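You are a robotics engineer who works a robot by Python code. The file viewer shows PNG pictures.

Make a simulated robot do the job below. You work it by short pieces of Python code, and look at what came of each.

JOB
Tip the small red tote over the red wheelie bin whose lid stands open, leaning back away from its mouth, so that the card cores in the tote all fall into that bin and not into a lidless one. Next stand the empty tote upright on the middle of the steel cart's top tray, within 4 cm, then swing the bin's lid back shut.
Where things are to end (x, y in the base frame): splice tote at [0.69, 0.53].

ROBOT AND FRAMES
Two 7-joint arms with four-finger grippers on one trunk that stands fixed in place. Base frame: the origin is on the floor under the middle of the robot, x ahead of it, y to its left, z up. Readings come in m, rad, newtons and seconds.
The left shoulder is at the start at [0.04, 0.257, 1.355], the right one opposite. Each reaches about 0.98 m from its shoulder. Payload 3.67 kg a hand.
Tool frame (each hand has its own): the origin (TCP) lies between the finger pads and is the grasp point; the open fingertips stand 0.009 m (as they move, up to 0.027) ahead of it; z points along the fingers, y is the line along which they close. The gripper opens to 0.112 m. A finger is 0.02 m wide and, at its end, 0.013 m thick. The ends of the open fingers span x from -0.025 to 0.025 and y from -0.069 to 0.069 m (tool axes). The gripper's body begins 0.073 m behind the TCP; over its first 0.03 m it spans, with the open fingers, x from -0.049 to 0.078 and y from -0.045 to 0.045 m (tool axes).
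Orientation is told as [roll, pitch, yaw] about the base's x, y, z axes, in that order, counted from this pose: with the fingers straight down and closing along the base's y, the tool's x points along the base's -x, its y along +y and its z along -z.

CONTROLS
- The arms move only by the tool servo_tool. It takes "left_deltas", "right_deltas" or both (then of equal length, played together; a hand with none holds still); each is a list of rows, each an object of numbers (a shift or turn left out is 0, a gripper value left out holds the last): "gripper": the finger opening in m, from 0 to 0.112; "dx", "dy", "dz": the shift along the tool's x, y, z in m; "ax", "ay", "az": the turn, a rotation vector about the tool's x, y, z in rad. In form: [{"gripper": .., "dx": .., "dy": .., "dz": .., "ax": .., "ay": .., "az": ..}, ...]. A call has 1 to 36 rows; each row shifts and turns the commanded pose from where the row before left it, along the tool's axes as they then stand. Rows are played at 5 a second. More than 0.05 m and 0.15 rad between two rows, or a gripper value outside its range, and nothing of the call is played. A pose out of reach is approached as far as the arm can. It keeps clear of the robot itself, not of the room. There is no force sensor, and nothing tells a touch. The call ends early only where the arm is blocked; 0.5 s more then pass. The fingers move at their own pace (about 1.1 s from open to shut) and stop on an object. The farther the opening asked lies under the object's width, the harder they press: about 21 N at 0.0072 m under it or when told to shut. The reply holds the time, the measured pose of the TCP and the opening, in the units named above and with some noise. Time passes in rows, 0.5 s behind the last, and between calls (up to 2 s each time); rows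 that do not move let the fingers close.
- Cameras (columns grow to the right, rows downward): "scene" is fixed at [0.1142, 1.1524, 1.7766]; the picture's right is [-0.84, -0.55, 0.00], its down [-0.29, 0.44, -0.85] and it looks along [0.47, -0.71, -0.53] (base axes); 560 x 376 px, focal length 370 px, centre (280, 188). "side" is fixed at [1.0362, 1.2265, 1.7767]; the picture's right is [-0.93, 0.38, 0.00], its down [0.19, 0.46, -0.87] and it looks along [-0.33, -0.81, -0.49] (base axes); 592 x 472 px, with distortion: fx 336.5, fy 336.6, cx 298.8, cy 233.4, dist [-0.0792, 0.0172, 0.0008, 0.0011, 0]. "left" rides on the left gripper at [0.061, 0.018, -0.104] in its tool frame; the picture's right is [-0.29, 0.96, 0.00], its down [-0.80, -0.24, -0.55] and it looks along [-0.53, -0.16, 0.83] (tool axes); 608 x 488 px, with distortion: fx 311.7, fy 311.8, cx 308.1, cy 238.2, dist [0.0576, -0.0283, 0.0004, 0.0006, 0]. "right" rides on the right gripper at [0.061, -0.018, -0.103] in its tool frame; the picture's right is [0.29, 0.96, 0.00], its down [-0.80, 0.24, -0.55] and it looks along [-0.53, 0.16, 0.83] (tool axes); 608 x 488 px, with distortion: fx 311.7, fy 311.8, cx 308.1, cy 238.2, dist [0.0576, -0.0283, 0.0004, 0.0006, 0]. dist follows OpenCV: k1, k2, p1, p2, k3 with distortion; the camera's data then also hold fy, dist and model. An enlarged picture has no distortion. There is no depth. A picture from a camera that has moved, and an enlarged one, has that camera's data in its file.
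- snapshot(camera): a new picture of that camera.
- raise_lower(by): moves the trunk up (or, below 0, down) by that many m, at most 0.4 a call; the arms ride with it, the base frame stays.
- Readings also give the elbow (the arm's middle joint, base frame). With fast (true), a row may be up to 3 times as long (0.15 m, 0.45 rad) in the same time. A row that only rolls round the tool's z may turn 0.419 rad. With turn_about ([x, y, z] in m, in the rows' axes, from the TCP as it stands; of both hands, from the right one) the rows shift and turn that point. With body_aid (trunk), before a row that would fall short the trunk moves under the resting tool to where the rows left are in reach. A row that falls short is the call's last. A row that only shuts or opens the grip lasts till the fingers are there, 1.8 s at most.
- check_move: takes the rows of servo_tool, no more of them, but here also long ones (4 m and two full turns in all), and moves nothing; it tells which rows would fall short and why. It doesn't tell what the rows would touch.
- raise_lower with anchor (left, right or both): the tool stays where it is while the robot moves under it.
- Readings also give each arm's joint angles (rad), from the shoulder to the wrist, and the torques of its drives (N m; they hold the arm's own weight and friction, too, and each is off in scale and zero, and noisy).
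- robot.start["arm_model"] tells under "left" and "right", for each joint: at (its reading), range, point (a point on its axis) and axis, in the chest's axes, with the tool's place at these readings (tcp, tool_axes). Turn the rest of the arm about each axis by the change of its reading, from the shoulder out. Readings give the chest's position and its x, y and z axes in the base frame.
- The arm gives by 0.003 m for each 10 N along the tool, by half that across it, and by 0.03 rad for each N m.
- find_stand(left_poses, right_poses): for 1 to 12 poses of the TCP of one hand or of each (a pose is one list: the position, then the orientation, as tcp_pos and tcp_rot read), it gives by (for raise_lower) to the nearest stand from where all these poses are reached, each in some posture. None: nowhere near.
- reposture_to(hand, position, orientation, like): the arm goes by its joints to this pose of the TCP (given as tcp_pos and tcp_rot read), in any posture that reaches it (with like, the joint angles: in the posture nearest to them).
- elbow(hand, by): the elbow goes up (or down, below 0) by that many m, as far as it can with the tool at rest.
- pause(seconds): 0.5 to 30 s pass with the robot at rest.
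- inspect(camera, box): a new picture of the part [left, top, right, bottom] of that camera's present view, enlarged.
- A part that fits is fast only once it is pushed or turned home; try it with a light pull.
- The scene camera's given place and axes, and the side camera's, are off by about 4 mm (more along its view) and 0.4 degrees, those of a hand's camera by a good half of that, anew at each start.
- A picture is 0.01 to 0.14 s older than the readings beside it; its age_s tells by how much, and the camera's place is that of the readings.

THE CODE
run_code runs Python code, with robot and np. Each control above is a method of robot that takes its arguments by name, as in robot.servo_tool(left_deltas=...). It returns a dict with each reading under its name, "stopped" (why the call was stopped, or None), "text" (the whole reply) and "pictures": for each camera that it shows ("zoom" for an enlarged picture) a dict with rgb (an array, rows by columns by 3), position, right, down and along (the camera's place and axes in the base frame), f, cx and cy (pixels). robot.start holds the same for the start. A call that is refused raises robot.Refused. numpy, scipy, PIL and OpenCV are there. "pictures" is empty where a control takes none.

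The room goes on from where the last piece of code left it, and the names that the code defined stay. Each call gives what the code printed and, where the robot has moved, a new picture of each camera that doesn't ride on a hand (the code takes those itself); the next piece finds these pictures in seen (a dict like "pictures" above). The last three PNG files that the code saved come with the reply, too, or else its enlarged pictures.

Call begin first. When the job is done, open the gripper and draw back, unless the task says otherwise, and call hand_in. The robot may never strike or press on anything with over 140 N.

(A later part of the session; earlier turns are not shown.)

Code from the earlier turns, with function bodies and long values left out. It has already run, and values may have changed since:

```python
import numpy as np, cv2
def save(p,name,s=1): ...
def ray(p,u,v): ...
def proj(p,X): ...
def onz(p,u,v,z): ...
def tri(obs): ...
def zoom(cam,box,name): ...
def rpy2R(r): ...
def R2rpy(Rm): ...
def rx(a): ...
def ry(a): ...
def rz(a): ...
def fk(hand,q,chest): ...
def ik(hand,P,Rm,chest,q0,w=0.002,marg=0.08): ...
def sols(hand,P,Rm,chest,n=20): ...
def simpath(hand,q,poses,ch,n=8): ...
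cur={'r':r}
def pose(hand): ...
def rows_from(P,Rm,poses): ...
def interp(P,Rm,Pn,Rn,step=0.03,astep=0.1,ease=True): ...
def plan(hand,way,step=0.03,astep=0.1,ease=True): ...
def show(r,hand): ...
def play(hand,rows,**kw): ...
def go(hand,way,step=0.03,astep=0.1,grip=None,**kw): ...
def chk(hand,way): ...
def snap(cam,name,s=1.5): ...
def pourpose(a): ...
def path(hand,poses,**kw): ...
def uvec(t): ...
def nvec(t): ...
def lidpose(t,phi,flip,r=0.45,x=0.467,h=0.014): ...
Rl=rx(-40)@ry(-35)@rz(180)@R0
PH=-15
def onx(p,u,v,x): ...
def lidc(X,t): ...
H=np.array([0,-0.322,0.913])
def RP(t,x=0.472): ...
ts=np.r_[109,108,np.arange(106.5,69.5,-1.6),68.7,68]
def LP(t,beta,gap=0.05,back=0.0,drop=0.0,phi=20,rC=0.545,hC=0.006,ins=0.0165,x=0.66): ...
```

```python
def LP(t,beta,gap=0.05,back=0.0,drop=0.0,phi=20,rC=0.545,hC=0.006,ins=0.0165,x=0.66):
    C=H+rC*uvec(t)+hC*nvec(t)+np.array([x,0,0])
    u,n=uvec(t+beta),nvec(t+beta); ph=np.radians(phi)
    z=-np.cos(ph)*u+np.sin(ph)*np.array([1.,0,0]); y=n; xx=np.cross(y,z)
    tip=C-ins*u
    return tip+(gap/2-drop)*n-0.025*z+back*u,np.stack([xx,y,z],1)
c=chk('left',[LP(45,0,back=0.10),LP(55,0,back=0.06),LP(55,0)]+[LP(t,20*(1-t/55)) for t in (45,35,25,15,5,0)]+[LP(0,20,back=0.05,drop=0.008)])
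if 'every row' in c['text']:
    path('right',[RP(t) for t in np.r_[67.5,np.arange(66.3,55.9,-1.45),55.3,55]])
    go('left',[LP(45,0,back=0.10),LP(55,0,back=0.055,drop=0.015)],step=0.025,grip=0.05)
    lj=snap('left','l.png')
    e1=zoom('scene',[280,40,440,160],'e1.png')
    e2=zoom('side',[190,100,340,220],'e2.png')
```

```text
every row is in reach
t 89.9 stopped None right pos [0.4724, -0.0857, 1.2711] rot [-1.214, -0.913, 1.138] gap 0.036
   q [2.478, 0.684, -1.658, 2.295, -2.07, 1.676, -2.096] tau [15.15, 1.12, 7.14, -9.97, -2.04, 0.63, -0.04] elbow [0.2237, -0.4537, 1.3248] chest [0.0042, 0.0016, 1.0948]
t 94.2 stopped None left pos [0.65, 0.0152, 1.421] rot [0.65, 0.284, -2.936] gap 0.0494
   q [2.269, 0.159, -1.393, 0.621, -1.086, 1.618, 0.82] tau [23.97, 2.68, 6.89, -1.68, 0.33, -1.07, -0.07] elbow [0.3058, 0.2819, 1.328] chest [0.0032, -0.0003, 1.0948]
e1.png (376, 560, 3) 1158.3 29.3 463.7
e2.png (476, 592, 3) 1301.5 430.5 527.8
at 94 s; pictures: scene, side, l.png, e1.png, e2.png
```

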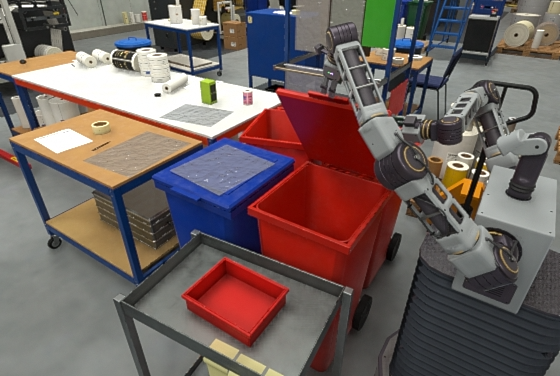

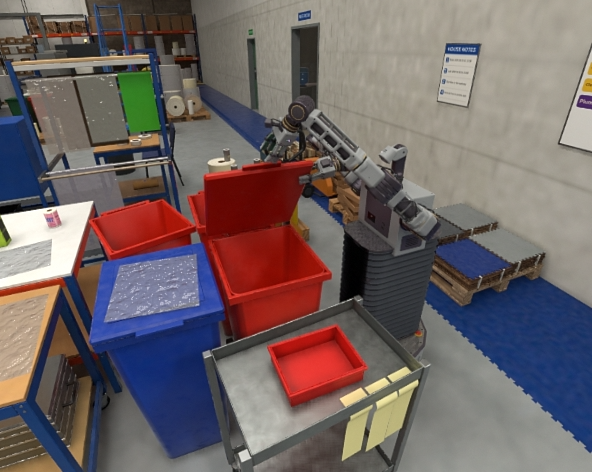

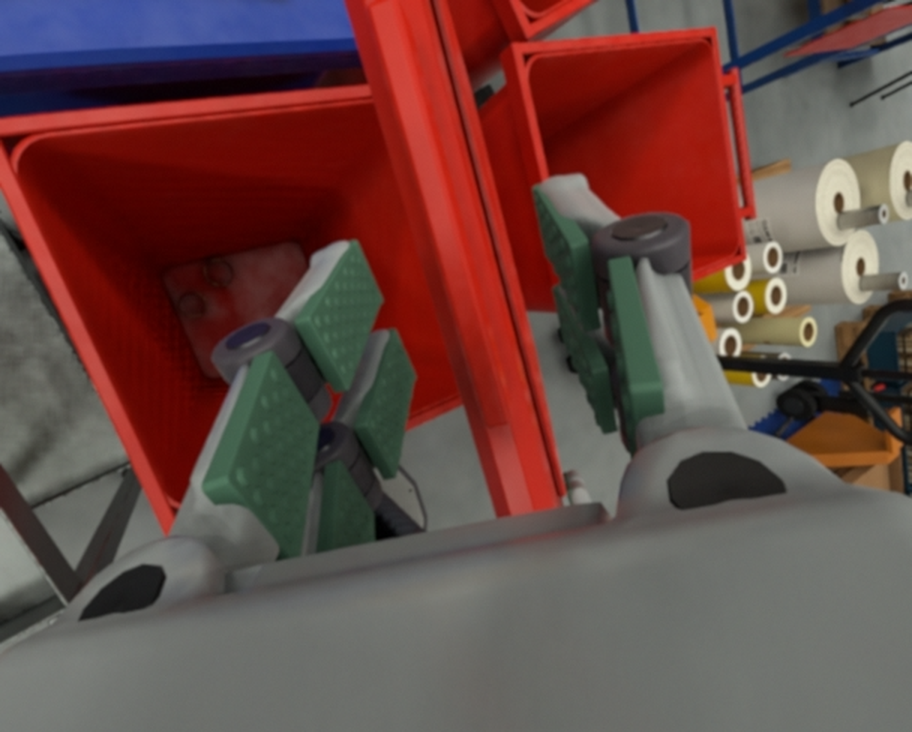

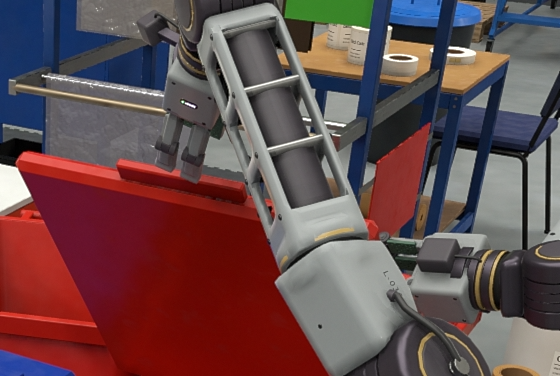

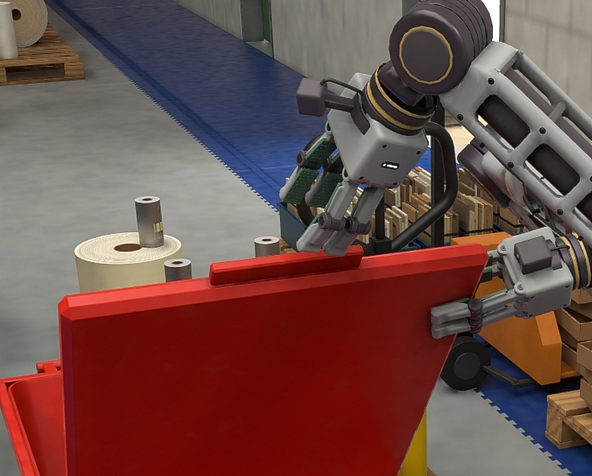

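```python
for nm,o in dict(xm=[(lj,498/1.5,426/1.5),(e1,246,187),(e2,362,247)],xp=[(lj,385/1.5,2/1.5),(e1,118,162),(e2,211,266)]).items():
    X,res=tri(o); print(nm,X,res,lidc(X,55))
for nm,(u,v,x) in dict(a=(488,428,0.604),b=(507,425,0.604),c=(368,5,0.761),d=(399,0,0.761)).items():
    X=onx(lj,u/1.5,v/1.5,x); print(nm,lidc(X,55))
X,res=tri([(e1,19,160),(e2,60,306)]);print('lid corner',X,res,lidc(X,55))
f1=zoom('left',[280,230,400,350],'f1.png')
# fingertip place in the tool frame: pad corner pixel on the plane y=-gap/2
P,Rm=pose('left')
for (u,v) in ((358,243),(383,300),(397,330),(416,377)):
    o,d=ray(lj,u/1.5,v/1.5); ot=Rm.T@(o-P); dt=Rm.T@d; print(ot+dt*(-0.0247-ot[1])/dt[1])
```

```text
xm [ 0.599 -0.02   1.364] [0.0024, 0.0016, 0.0035] [0.599 0.542 0.011]
xp [ 0.76  -0.022  1.363] [0.0018, 0.0002, 0.0016] [0.76  0.54  0.012]
a [0.604 0.56  0.008]
b [0.604 0.562 0.015]
c [0.761 0.537 0.005]
d [0.761 0.533 0.016]
lid corner [ 0.911 -0.039  1.336] [0.0006, 0.0006] [0.911 0.509 0.011]
f1.png (486, 608, 3) 1272.8 174.5 33.3
[ 0.023 -0.025  0.028]
[ 0.004 -0.025  0.028]
[-0.008 -0.025  0.028]
[-0.027 -0.025  0.027]
at 94 s; pictures: f1.png
```

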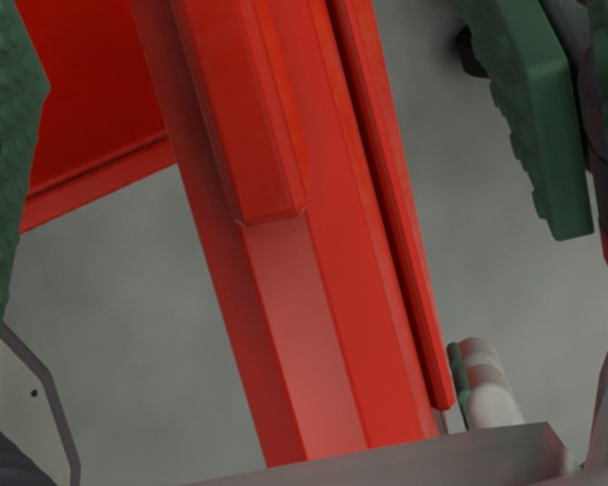

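```python
def LQ(t,beta,**k): return LP(t,beta,rC=0.541,hC=0.003,ins=0.0125,**k)
go('left',[LQ(55,0,back=0.03,drop=0.012),LQ(55,0,drop=0.012)],step=0.01)
lk=snap('left','l0.png')
go('left',[LQ(55,0,drop=-0.002)],step=0.004)
lk=snap('left','l.png')
e2=zoom('side',[235,135,325,190],'e2.png')
```

```text
t 96.9 stopped None left pos [0.6528, -0.0201, 1.3734] rot [0.635, 0.288, -2.94] gap 0.0494
   q [2.227, 0.213, -1.45, 0.822, -1.066, 1.499, 0.908] tau [24.46, 3.11, 8.46, -2.88, 0.15, -1.22, 0.01] elbow [0.315, 0.3006, 1.3123] chest [0.0039, -0.0004, 1.0934]
t 98.2 stopped None left pos [0.6528, -0.0284, 1.3798] rot [0.63, 0.281, -2.933] gap 0.0513
   q [2.239, 0.171, -1.45, 0.768, -1.066, 1.517, 0.909] tau [28.06, 0.99, 10.25, -1.94, 1.34, -2.0, 0.13] elbow [0.3134, 0.2827, 1.3147] chest [0.005, 0.0006, 1.094]
e2.png (476, 592, 3) 2192.7 420.3 703.9
at 98 s; pictures: scene, side, l0.png, l.png, e2.png
```

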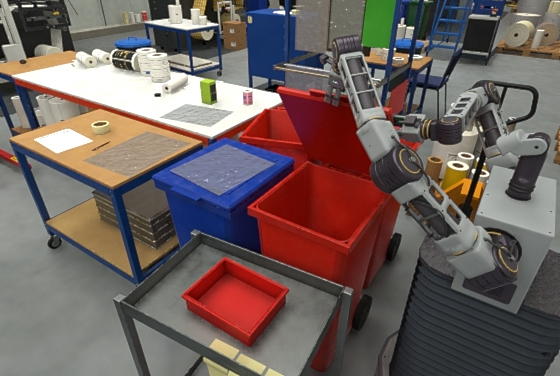

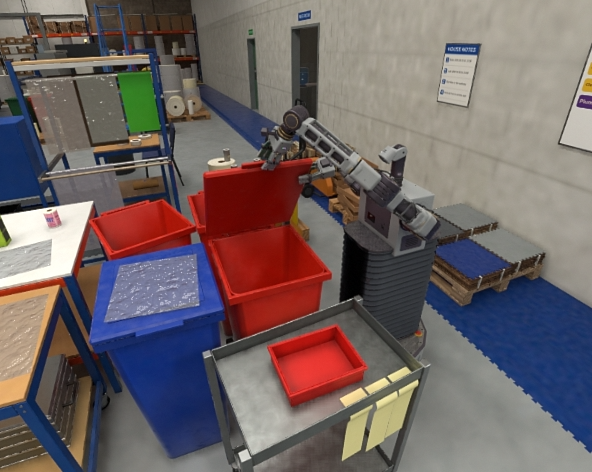

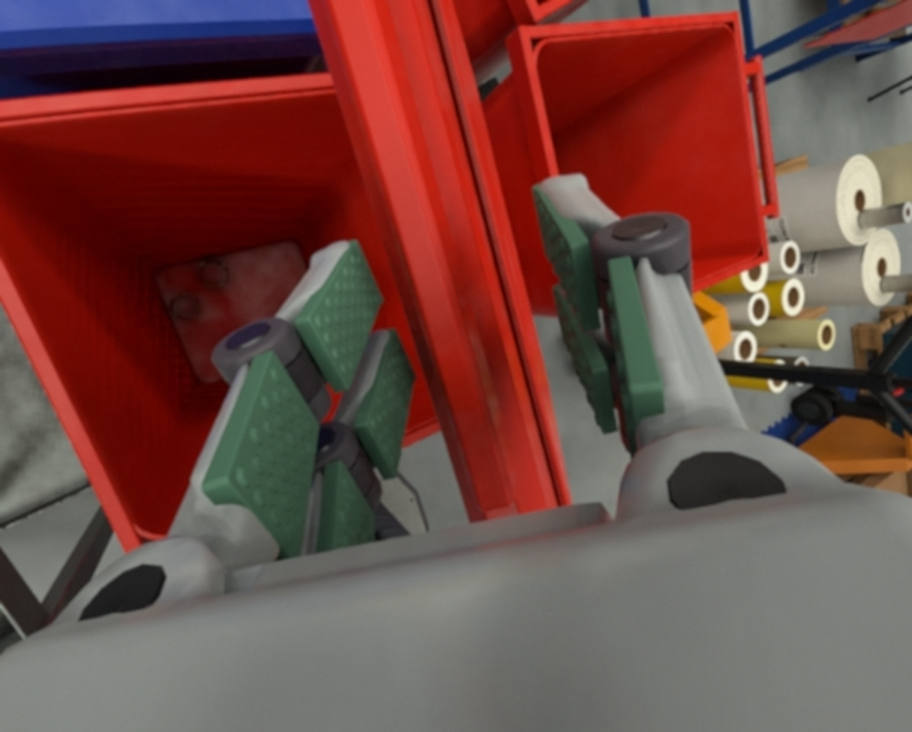

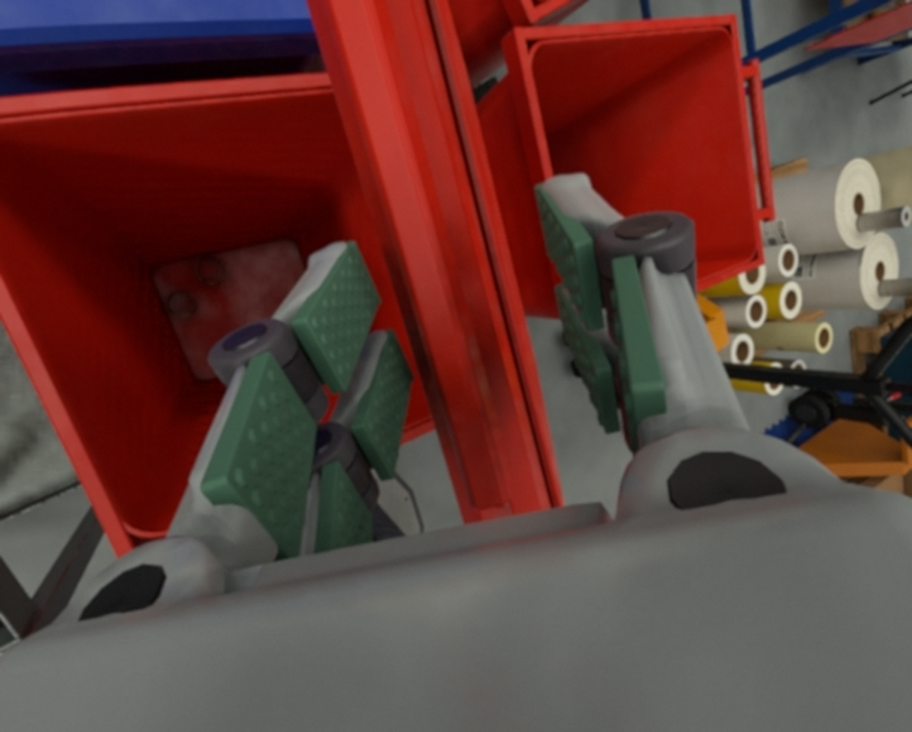

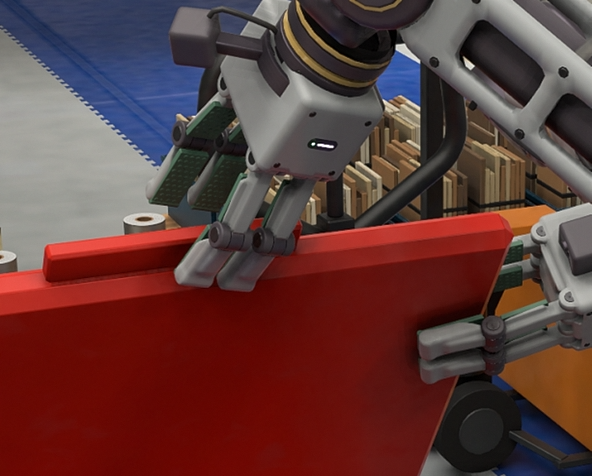

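```python
go('left',[LQ(55,0,drop=0.013)],step=0.005)
go('left',[LQ(55,0,drop=0.013,back=0.006)],step=0.005)
k0=snap('left','l0.png')
go('left',[LQ(55,0,drop=0.006,back=0.006)],step=0.004)
k1=snap('left','l1.png')
print(lidc(pose('left')[0],55))
e2=zoom('scene',[315,80,365,115],'e2.png')
```

```text
t 99.4 stopped None left pos [0.6488, -0.0198, 1.3761] rot [0.647, 0.284, -2.938] gap 0.05
   q [2.225, 0.225, -1.443, 0.84, -1.065, 1.494, 0.92] tau [25.01, 1.55, 9.17, -3.29, 0.47, -1.41, -0.06] elbow [0.3173, 0.3017, 1.3124] chest [0.0054, 0.0006, 1.0937]
t 100.2 stopped None left pos [0.6517, -0.0135, 1.3803] rot [0.646, 0.284, -2.931] gap 0.0494
   q [2.229, 0.22, -1.443, 0.815, -1.065, 1.504, 0.909] tau [24.28, 2.96, 8.25, -2.62, 0.21, -1.11, 0.02] elbow [0.3119, 0.3018, 1.311] chest [0.0054, 0.0007, 1.0937]
t 101.0 stopped None left pos [0.6511, -0.0198, 1.3806] rot [0.636, 0.281, -2.932] gap 0.0494
   q [2.234, 0.192, -1.445, 0.784, -1.065, 1.517, 0.908] tau [24.15, 2.76, 7.99, -3.27, 0.12, -1.2, 0.03] elbow [0.3122, 0.2921, 1.3128] chest [0.0054, 0.0007, 1.0937]
[0.651 0.556 0.021]
e2.png (376, 560, 3) 3971.4 -364.6 1160.2
at 101 s; pictures: scene, side, l0.png, l1.png, e2.png
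```

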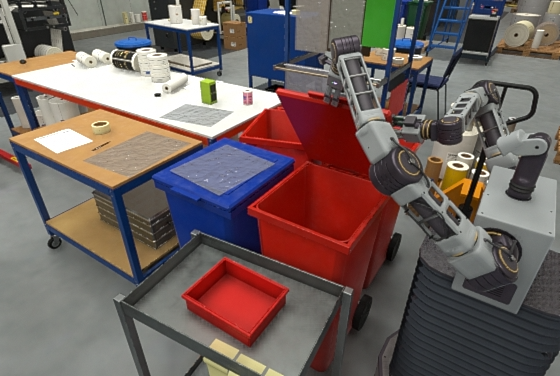

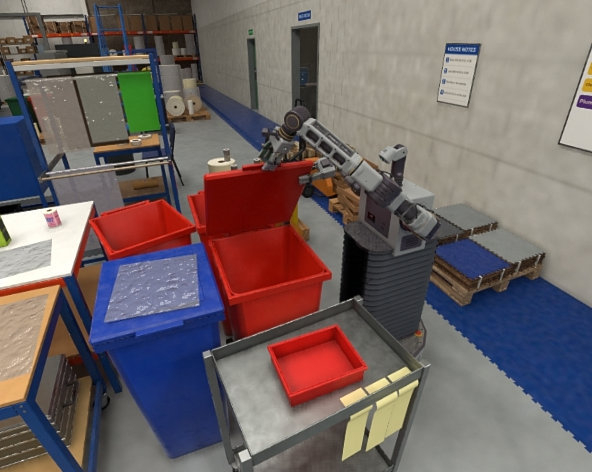

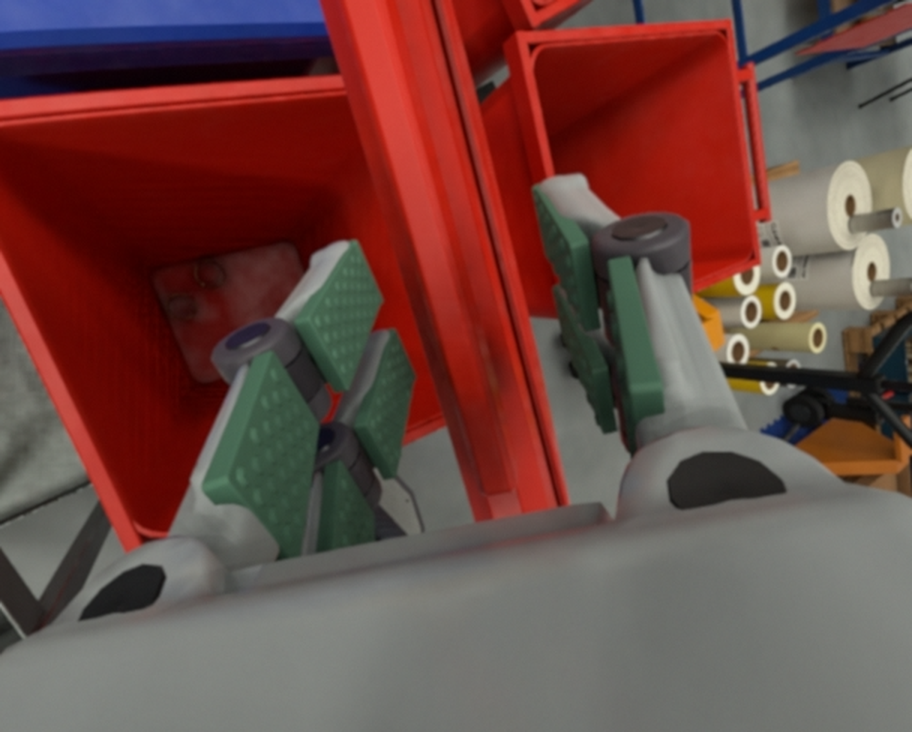

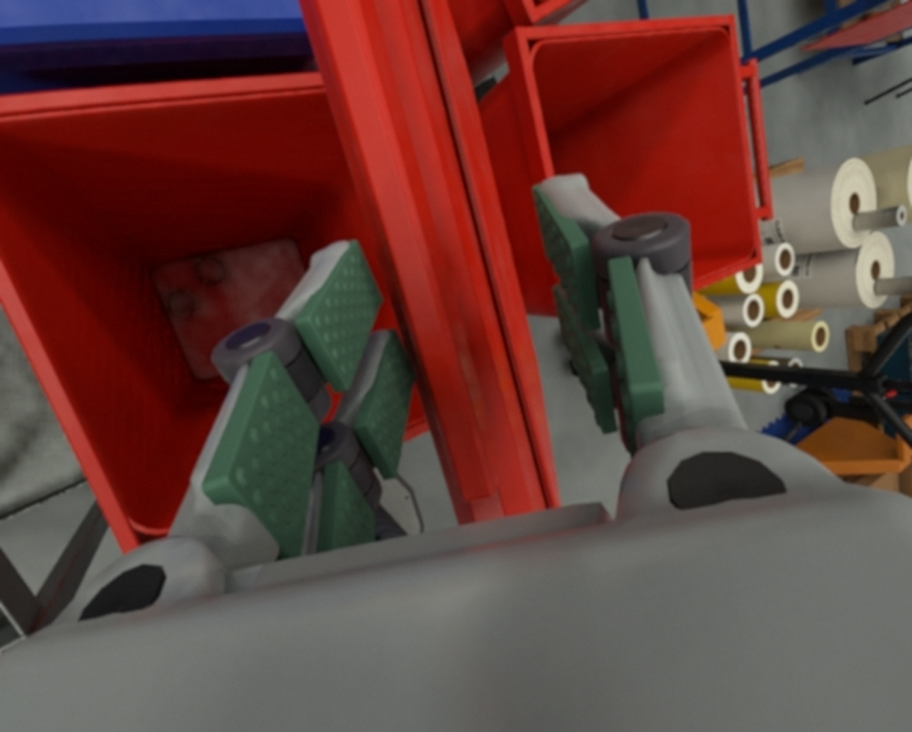

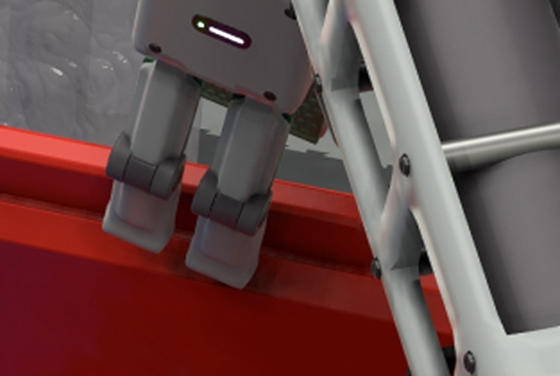

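```python
go('left',[LQ(55,0,drop=0.001,back=0.006)],step=0.004)
k0=snap('left','l0.png')
go('left',[LQ(55,0,drop=-0.003,back=0.006)],step=0.004)
k1=snap('left','l1.png')
print(lidc(pose('left')[0],55)); show(cur['r'],'right')
e2=zoom('side',[245,145,295,180],'e2.png')
```

```text
t 101.7 stopped None left pos [0.6518, -0.0247, 1.3858] rot [0.643, 0.285, -2.937] gap 0.0494
   q [2.239, 0.171, -1.442, 0.75, -1.065, 1.52, 0.894] tau [24.12, 3.25, 7.79, -2.82, 0.26, -1.14, -0.05] elbow [0.3117, 0.2859, 1.314] chest [0.0054, 0.0006, 1.0937]
t 102.2 stopped None left pos [0.6506, -0.0267, 1.3868] rot [0.643, 0.284, -2.936] gap 0.0501
   q [2.241, 0.168, -1.44, 0.747, -1.065, 1.522, 0.895] tau [26.01, 2.41, 8.43, -2.46, 0.57, -1.25, -0.02] elbow [0.3129, 0.2844, 1.317] chest [0.0056, 0.0005, 1.0937]
[0.651 0.557 0.03 ]
t 102.2 stopped None right pos [0.4729, -0.0872, 1.2701] rot [-1.213, -0.915, 1.136] gap 0.0357
   q [2.48, 0.682, -1.656, 2.295, -2.066, 1.677, -2.096] tau [15.63, 0.84, 6.79, -10.7, -1.91, 0.41, 0.0] elbow [0.2229, -0.4513, 1.3208] chest [0.0056, 0.0005, 1.0937]
e2.png (476, 592, 3) 3948.2 636.8 1074.8
at 102 s; pictures: scene, side, l0.png, l1.png, e2.png
```

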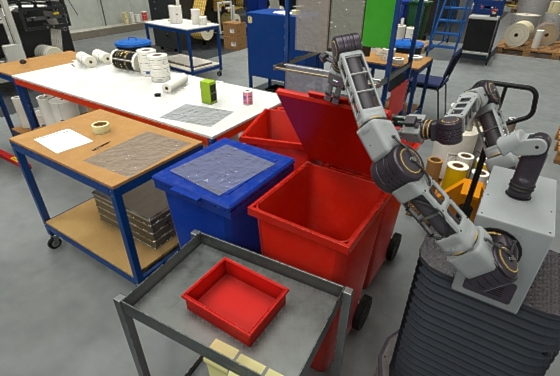

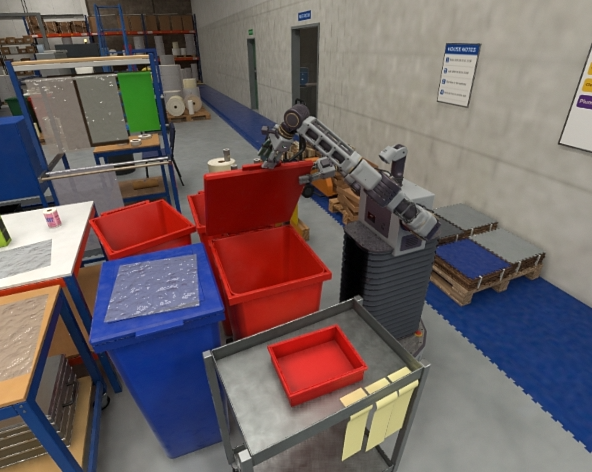

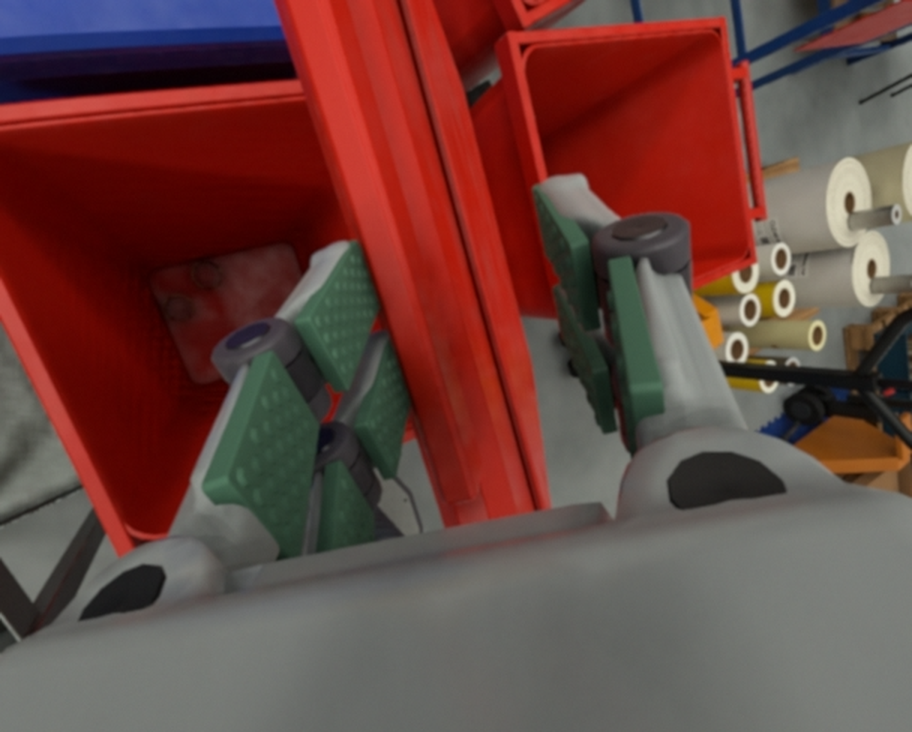

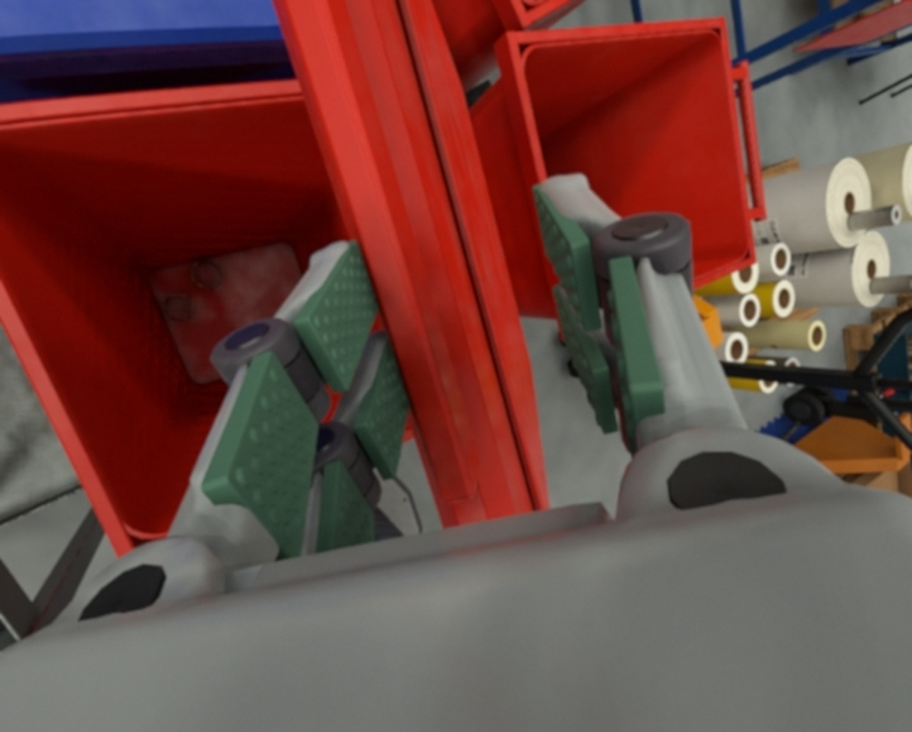

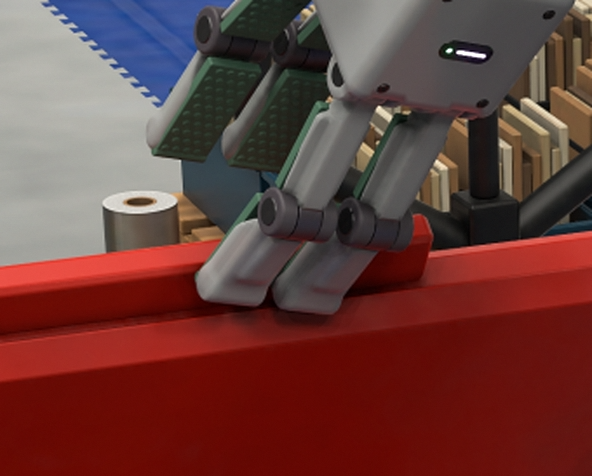

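```python
play('right',[{'gripper':0.05},{},{'gripper':0.07},{}])
show(cur['r'],'left')
k0=snap('left','l0.png')
k1=snap('right','r0.png')
```

```text
t 104.4 stopped None right pos [0.4727, -0.084, 1.2703] rot [-1.21, -0.914, 1.132] gap 0.0698
   q [2.478, 0.679, -1.655, 2.293, -2.065, 1.679, -2.094] tau [15.06, -0.84, 7.47, -9.96, -1.6, 0.13, -0.17] elbow [0.2234, -0.4536, 1.324] chest [0.0057, 0.0006, 1.0937]
t 104.4 stopped None left pos [0.6505, -0.0271, 1.3872] rot [0.643, 0.284, -2.936] gap 0.0501
   q [2.243, 0.166, -1.44, 0.745, -1.065, 1.524, 0.895] tau [25.74, 2.31, 8.72, -2.46, 0.71, -1.43, -0.1] elbow [0.3142, 0.2845, 1.3177] chest [0.0057, 0.0006, 1.0937]
at 104 s; pictures: scene, side, l0.png, r0.png
```

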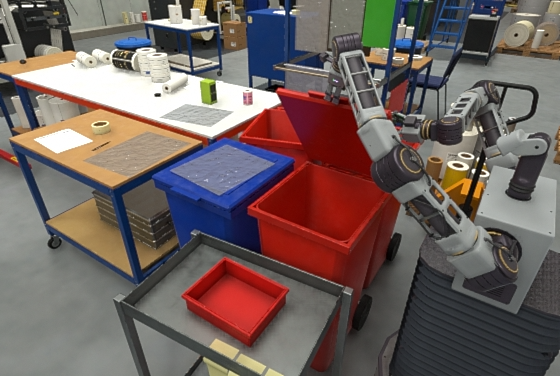

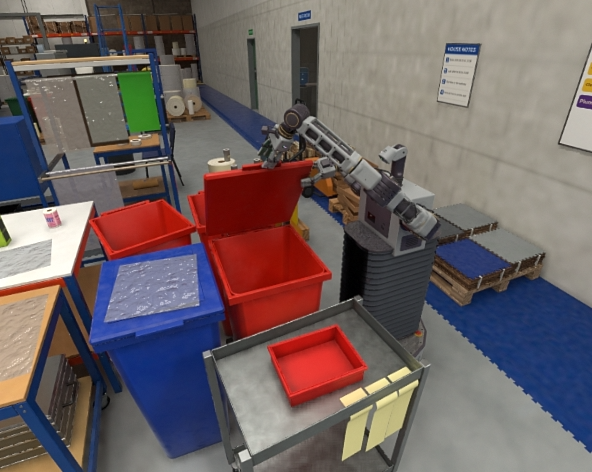

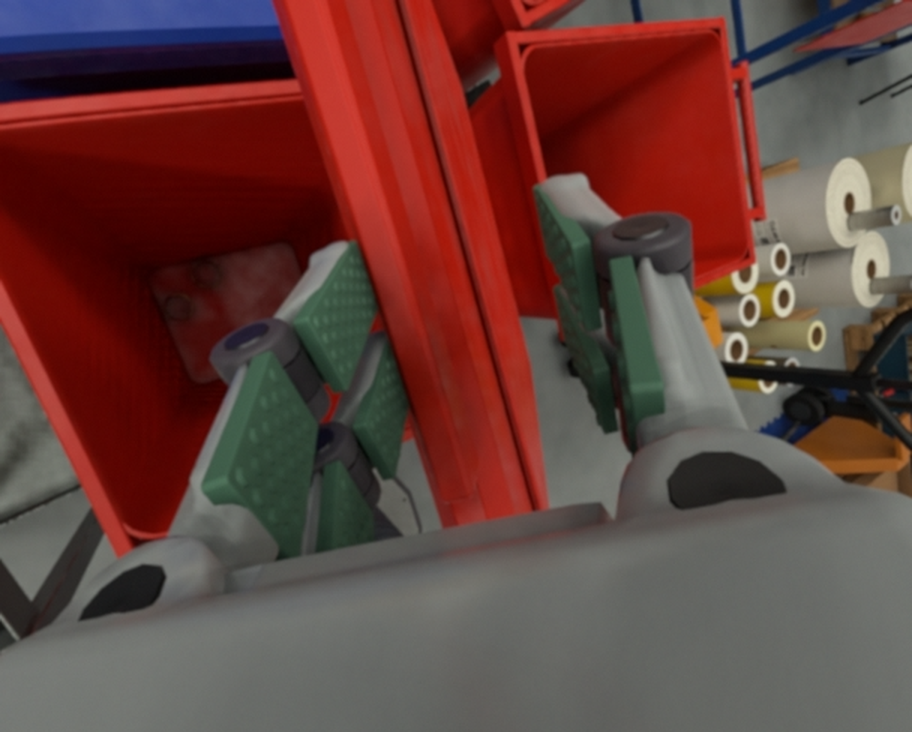

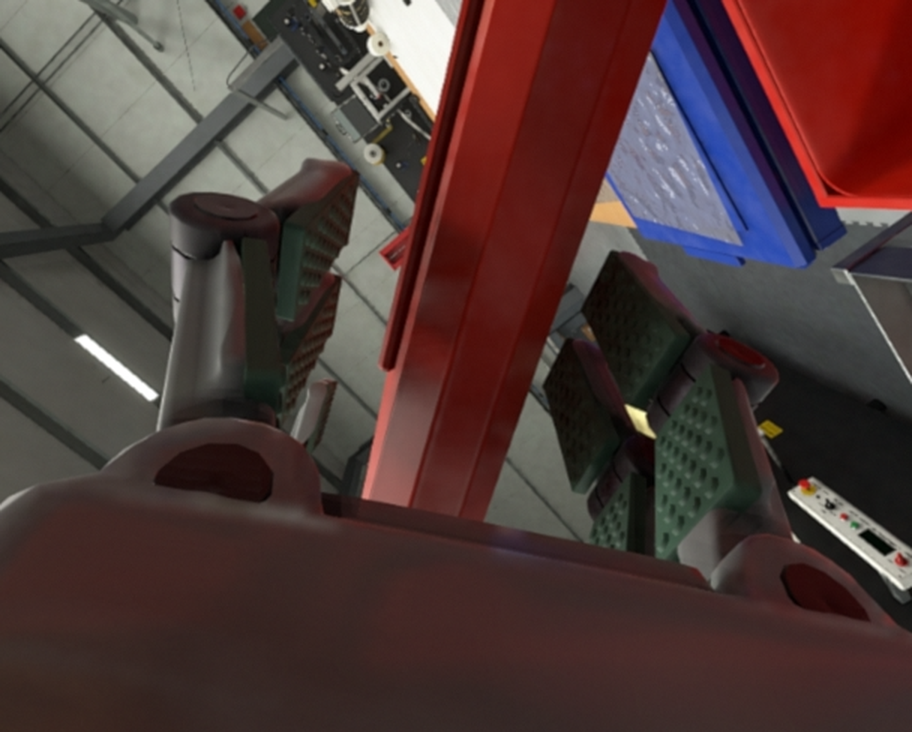

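```python
go('right',[RP(55.5,0.408),RP(70,0.395),RP(90,0.38)],step=0.02)
show(cur['r'],'left')
def beta(t): return 16*(1-t/55)
path('left',[LQ(t,beta(t),drop=-0.002,back=0.005) for t in np.r_[54.6,53.7,np.arange(52.5,31,-1.5),30.5,30]])
k0=snap('left','l0.png')
e2=zoom('side',[190,150,370,310],'e2.png')
```

```text
t 110.3 stopped None right pos [0.3771, -0.3342, 1.3424] rot [0.002, -1.313, -0.007] gap 0.0698
   q [2.52, 1.56, -1.319, 2.403, -1.663, 1.497, -2.295] tau [6.53, -12.42, 4.32, -8.4, -1.28, -0.98, -0.07] elbow [0.0561, -0.6083, 1.127] chest [0.0037, -0.0008, 1.095]
t 110.3 stopped None left pos [0.6494, -0.0284, 1.3881] rot [0.642, 0.286, -2.936] gap 0.0501
   q [2.241, 0.169, -1.442, 0.749, -1.066, 1.522, 0.895] tau [24.82, 1.34, 8.3, -2.04, 0.71, -1.43, -0.04] elbow [0.3161, 0.2826, 1.3201] chest [0.0037, -0.0008, 1.095]
t 114.5 stopped None left pos [0.6533, 0.1443, 1.2174] rot [0.941, 0.208, -2.861] gap 0.0501
   q [1.855, 0.888, -1.354, 1.51, -0.993, 1.141, 0.853] tau [25.42, -3.29, 14.24, -1.97, 0.84, -1.8, -0.05] elbow [0.2727, 0.5077, 1.171] chest [0.0037, -0.0006, 1.0947]
e2.png (476, 592, 3) 988.3 352.8 248.4
at 114 s; pictures: scene, side, l0.png, e2.png
```

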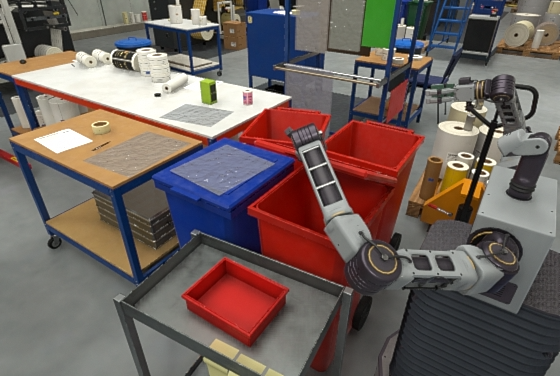

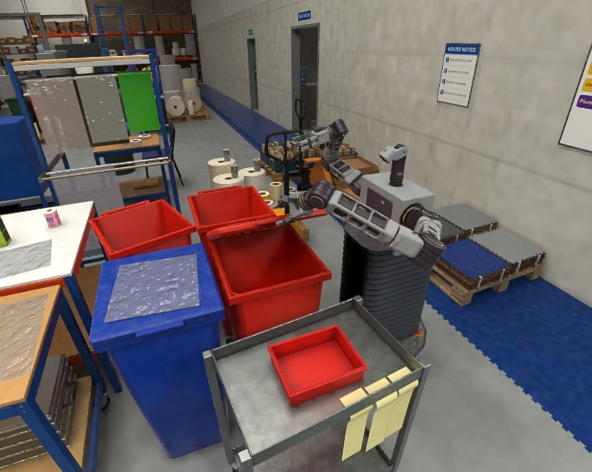

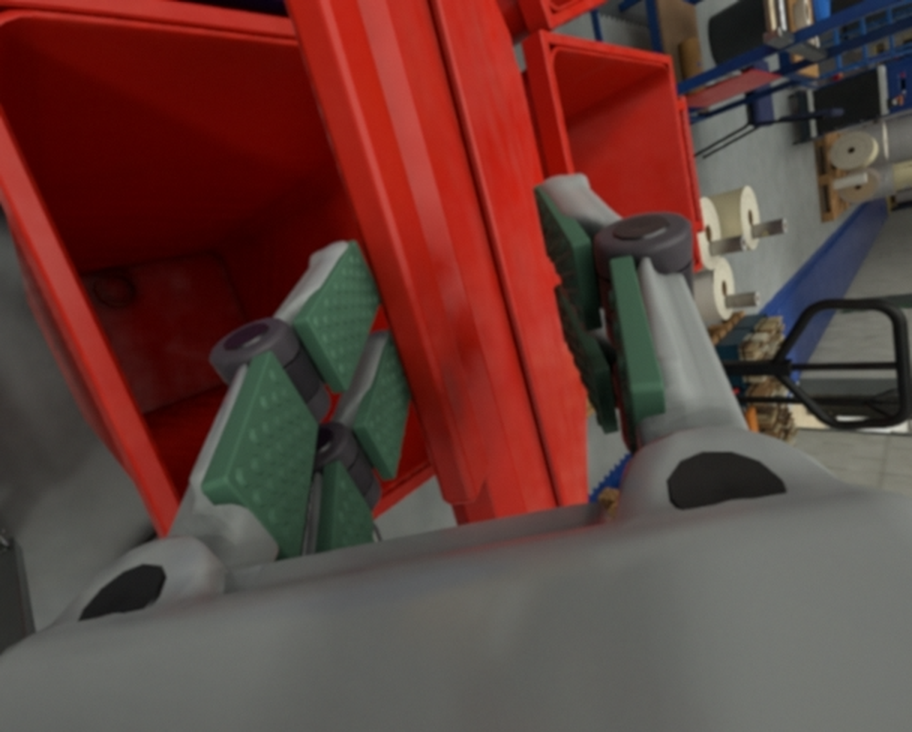

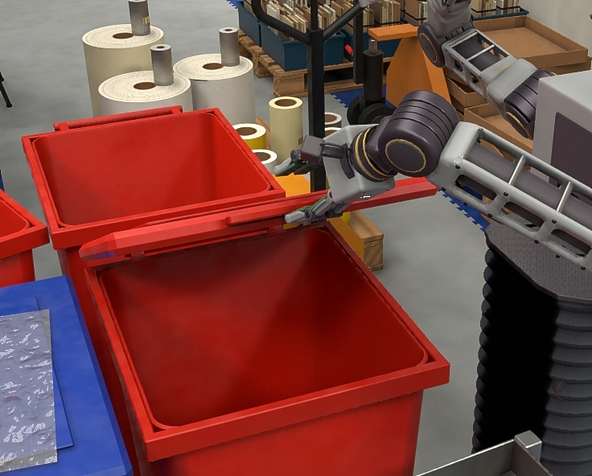

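```python
def beta(t): return 18*(1-t/55)
path('left',[LQ(t,beta(t),drop=-0.002,back=0.005) for t in np.r_[29.6,28.7,np.arange(27.5,9,-1.5),8.5,8]])
q=cur['r']['left_joint angles']; ch=np.array(cur['r']['chest position'])
qe,e=ik('left',*LQ(0,18,back=0.05,drop=0.008),ch,np.array(q)); print(fk('left',qe,ch)[2])
k0=snap('left','l0.png')
e2=zoom('side',[190,200,430,400],'e2.png')
e1=zoom('scene',[190,150,430,340],'e1.png')
```

```text
t 118.3 stopped None left pos [0.6518, 0.2163, 1.0208] rot [1.191, 0.134, -2.82] gap 0.0507
   q [1.375, 1.166, -1.314, 1.669, -0.684, 0.827, 0.356] tau [23.72, 2.66, 16.58, 1.7, 1.77, -1.05, -0.09] elbow [0.2085, 0.567, 1.0742] chest [0.0034, 0.0011, 1.0986]
[[0.039 0.181 1.1  ]
 [0.039 0.257 1.1  ]
 [0.075 0.355 1.085]
 [0.189 0.572 1.048]
 [0.32  0.56  1.034]
 [0.576 0.47  1.015]
 [0.595 0.421 0.999]]
e2.png (476, 592, 3) 780.9 269.3 78.4
e1.png (376, 560, 3) 731.6 220.6 75.2
at 118 s; pictures: scene, side, l0.png, e2.png, e1.png
```

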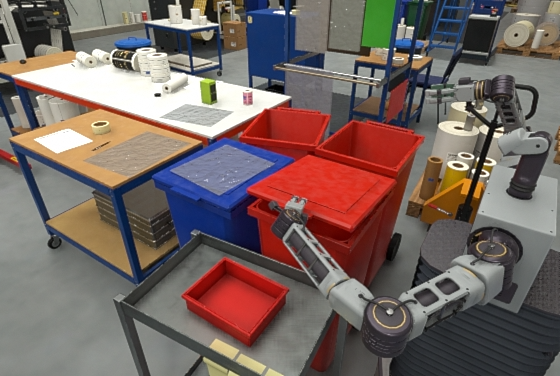

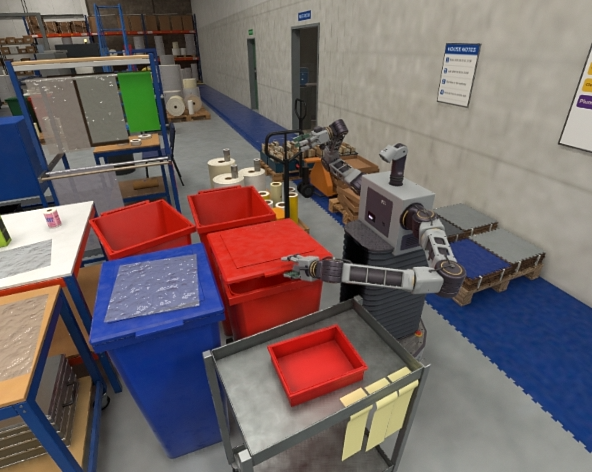

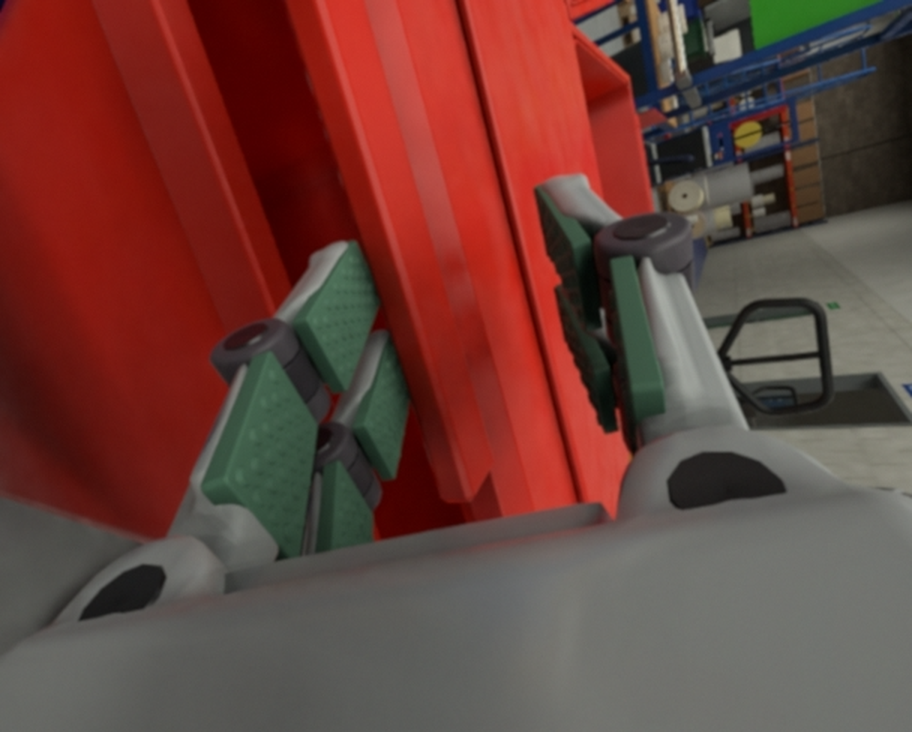

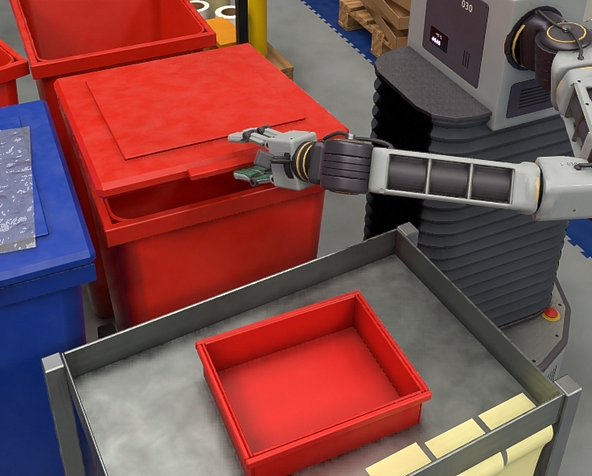

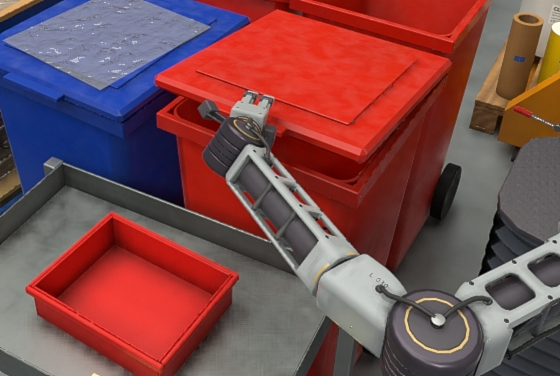

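```python
path('left',[LQ(t,beta(t),drop=-0.002,back=0.005) for t in np.r_[7.5,np.arange(6.5,1.1,-1),1,0.5,0]]+[LQ(0,18,drop=d,back=0.005) for d in (0.001,0.004,0.007)])
k0=snap('left','l0.png')
e2=zoom('side',[210,240,340,320],'e2.png')
```

```text
t 121.8 stopped None left pos [0.6527, 0.2281, 0.9404] rot [1.272, 0.107, -2.812] gap 0.0494
   q [1.159, 1.157, -1.265, 1.611, -0.515, 0.791, 0.089] tau [21.35, 5.76, 14.05, 1.74, 1.12, -0.3, 0.01] elbow [0.2003, 0.5644, 1.0392] chest [0.0032, 0.0001, 1.0987]
e2.png (476, 592, 3) 1517.7 405.3 25.9
at 122 s; pictures: scene, side, l0.png, e2.png
```

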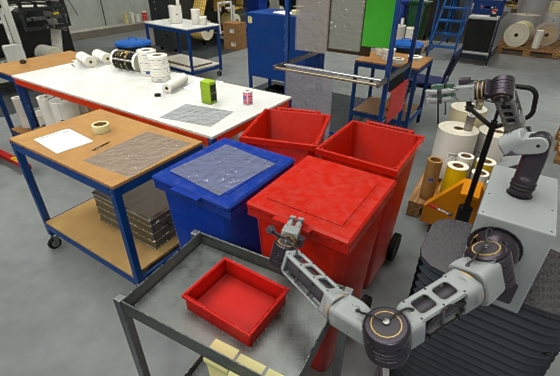

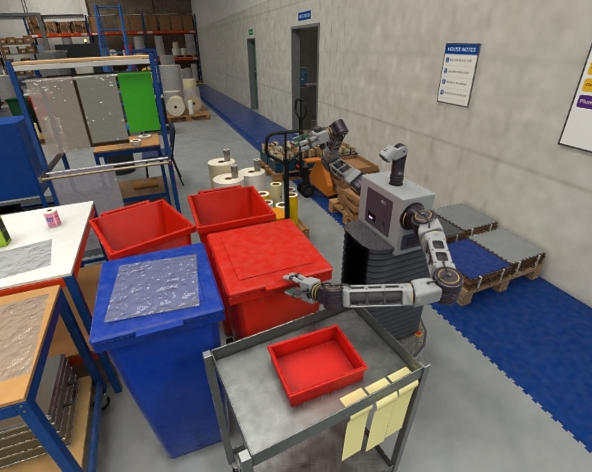

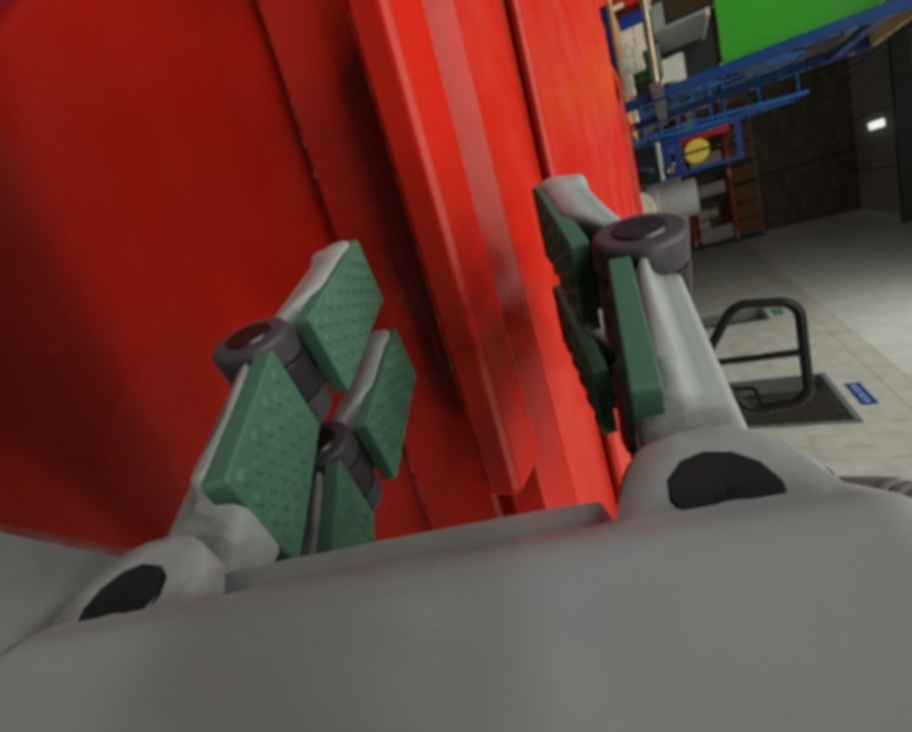

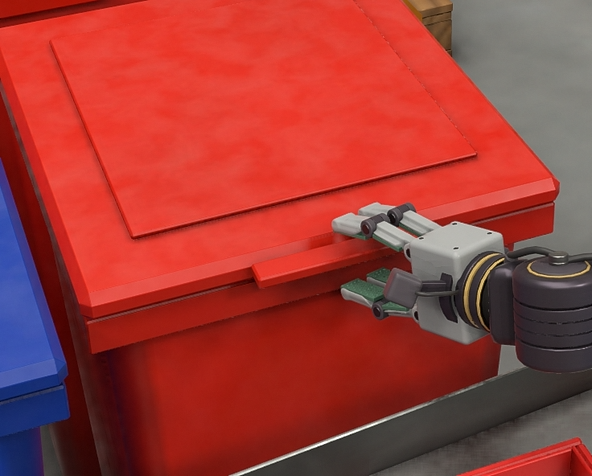

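```python
go('left',[LQ(0,18,drop=0.006,back=0.06)],step=0.015)
go('left',[([0.60,0.30,1.16],Rl)],step=0.03,grip=None)
cur['r']=robot.servo_tool(left_deltas=[{'gripper':0.112}],right_deltas=[{'gripper':0.112}])
cur['r']=robot.raise_lower(by=0.2); show(cur['r'],'left'); show(cur['r'],'right')
robot.pause(seconds=2)
c1=zoom('scene',[100,215,370,376],'c1.png')
c2=zoom('side',[190,280,450,472],'c2.png')
c3=zoom('side',[180,200,350,320],'c3.png')
cs=[tri([(c1,259,128),(c2,179,162)])[0],tri([(c1,392,195),(c2,331,114)])[0],tri([(c1,311,291),(c2,399,211)])[0],tri([(c1,169,209),(c2,224,275)])[0]]
print(np.array(cs),np.mean(cs,0))
```

```text
t 123.4 stopped None left pos [0.6501, 0.2808, 0.9563] rot [1.272, 0.107, -2.81] gap 0.0494
   q [1.157, 1.21, -1.229, 1.553, -0.48, 0.902, 0.059] tau [19.78, 7.02, 14.22, 1.9, 1.39, -0.26, -0.07] elbow [0.1805, 0.5776, 1.048] chest [0.0031, 0.0003, 1.0987]
t 125.7 stopped None left pos [0.5995, 0.3005, 1.1617] rot [0.805, 0.453, -2.714] gap 0.0494
   q [1.632, 1.321, -1.155, 1.869, -1.269, 1.127, 0.817] tau [17.0, -1.17, 12.89, -1.28, 0.27, -1.34, -0.01] elbow [0.155, 0.5885, 1.1244] chest [0.0034, -0.0001, 1.1033]
t 130.5 stopped None left pos [0.601, 0.3006, 1.3593] rot [0.804, 0.451, -2.707] gap 0.1117
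   q [1.623, 1.319, -1.143, 1.869, -1.278, 1.131, 0.831] tau [17.33, -0.85, 13.07, -1.73, 0.25, -1.27, 0.02] elbow [0.1548, 0.5893, 1.3214] chest [0.0039, -0.0011, 1.3005]
t 130.5 stopped None right pos [0.3785, -0.3324, 1.5398] rot [0.001, -1.31, -0.003] gap 0.1117
   q [2.525, 1.581, -1.339, 2.421, -1.667, 1.487, -2.297] tau [7.44, -12.01, 4.67, -8.24, -1.14, -0.9, -0.14] elbow [0.0466, -0.6076, 1.3268] chest [0.0039, -0.0011, 1.3005]
c1.png (376, 560, 3) 766.7 373.3 -13.9
c2.png (476, 592, 3) 730.2 247.6 -84.5
c3.png (476, 592, 3) 1156.3 414.9 145.0
[[0.828 0.427 0.866]
 [0.555 0.427 0.865]
 [0.554 0.639 0.866]
 [0.829 0.636 0.861]] [0.692 0.532 0.864]
at 133 s; pictures: scene, side, c1.png, c2.png, c3.png
```

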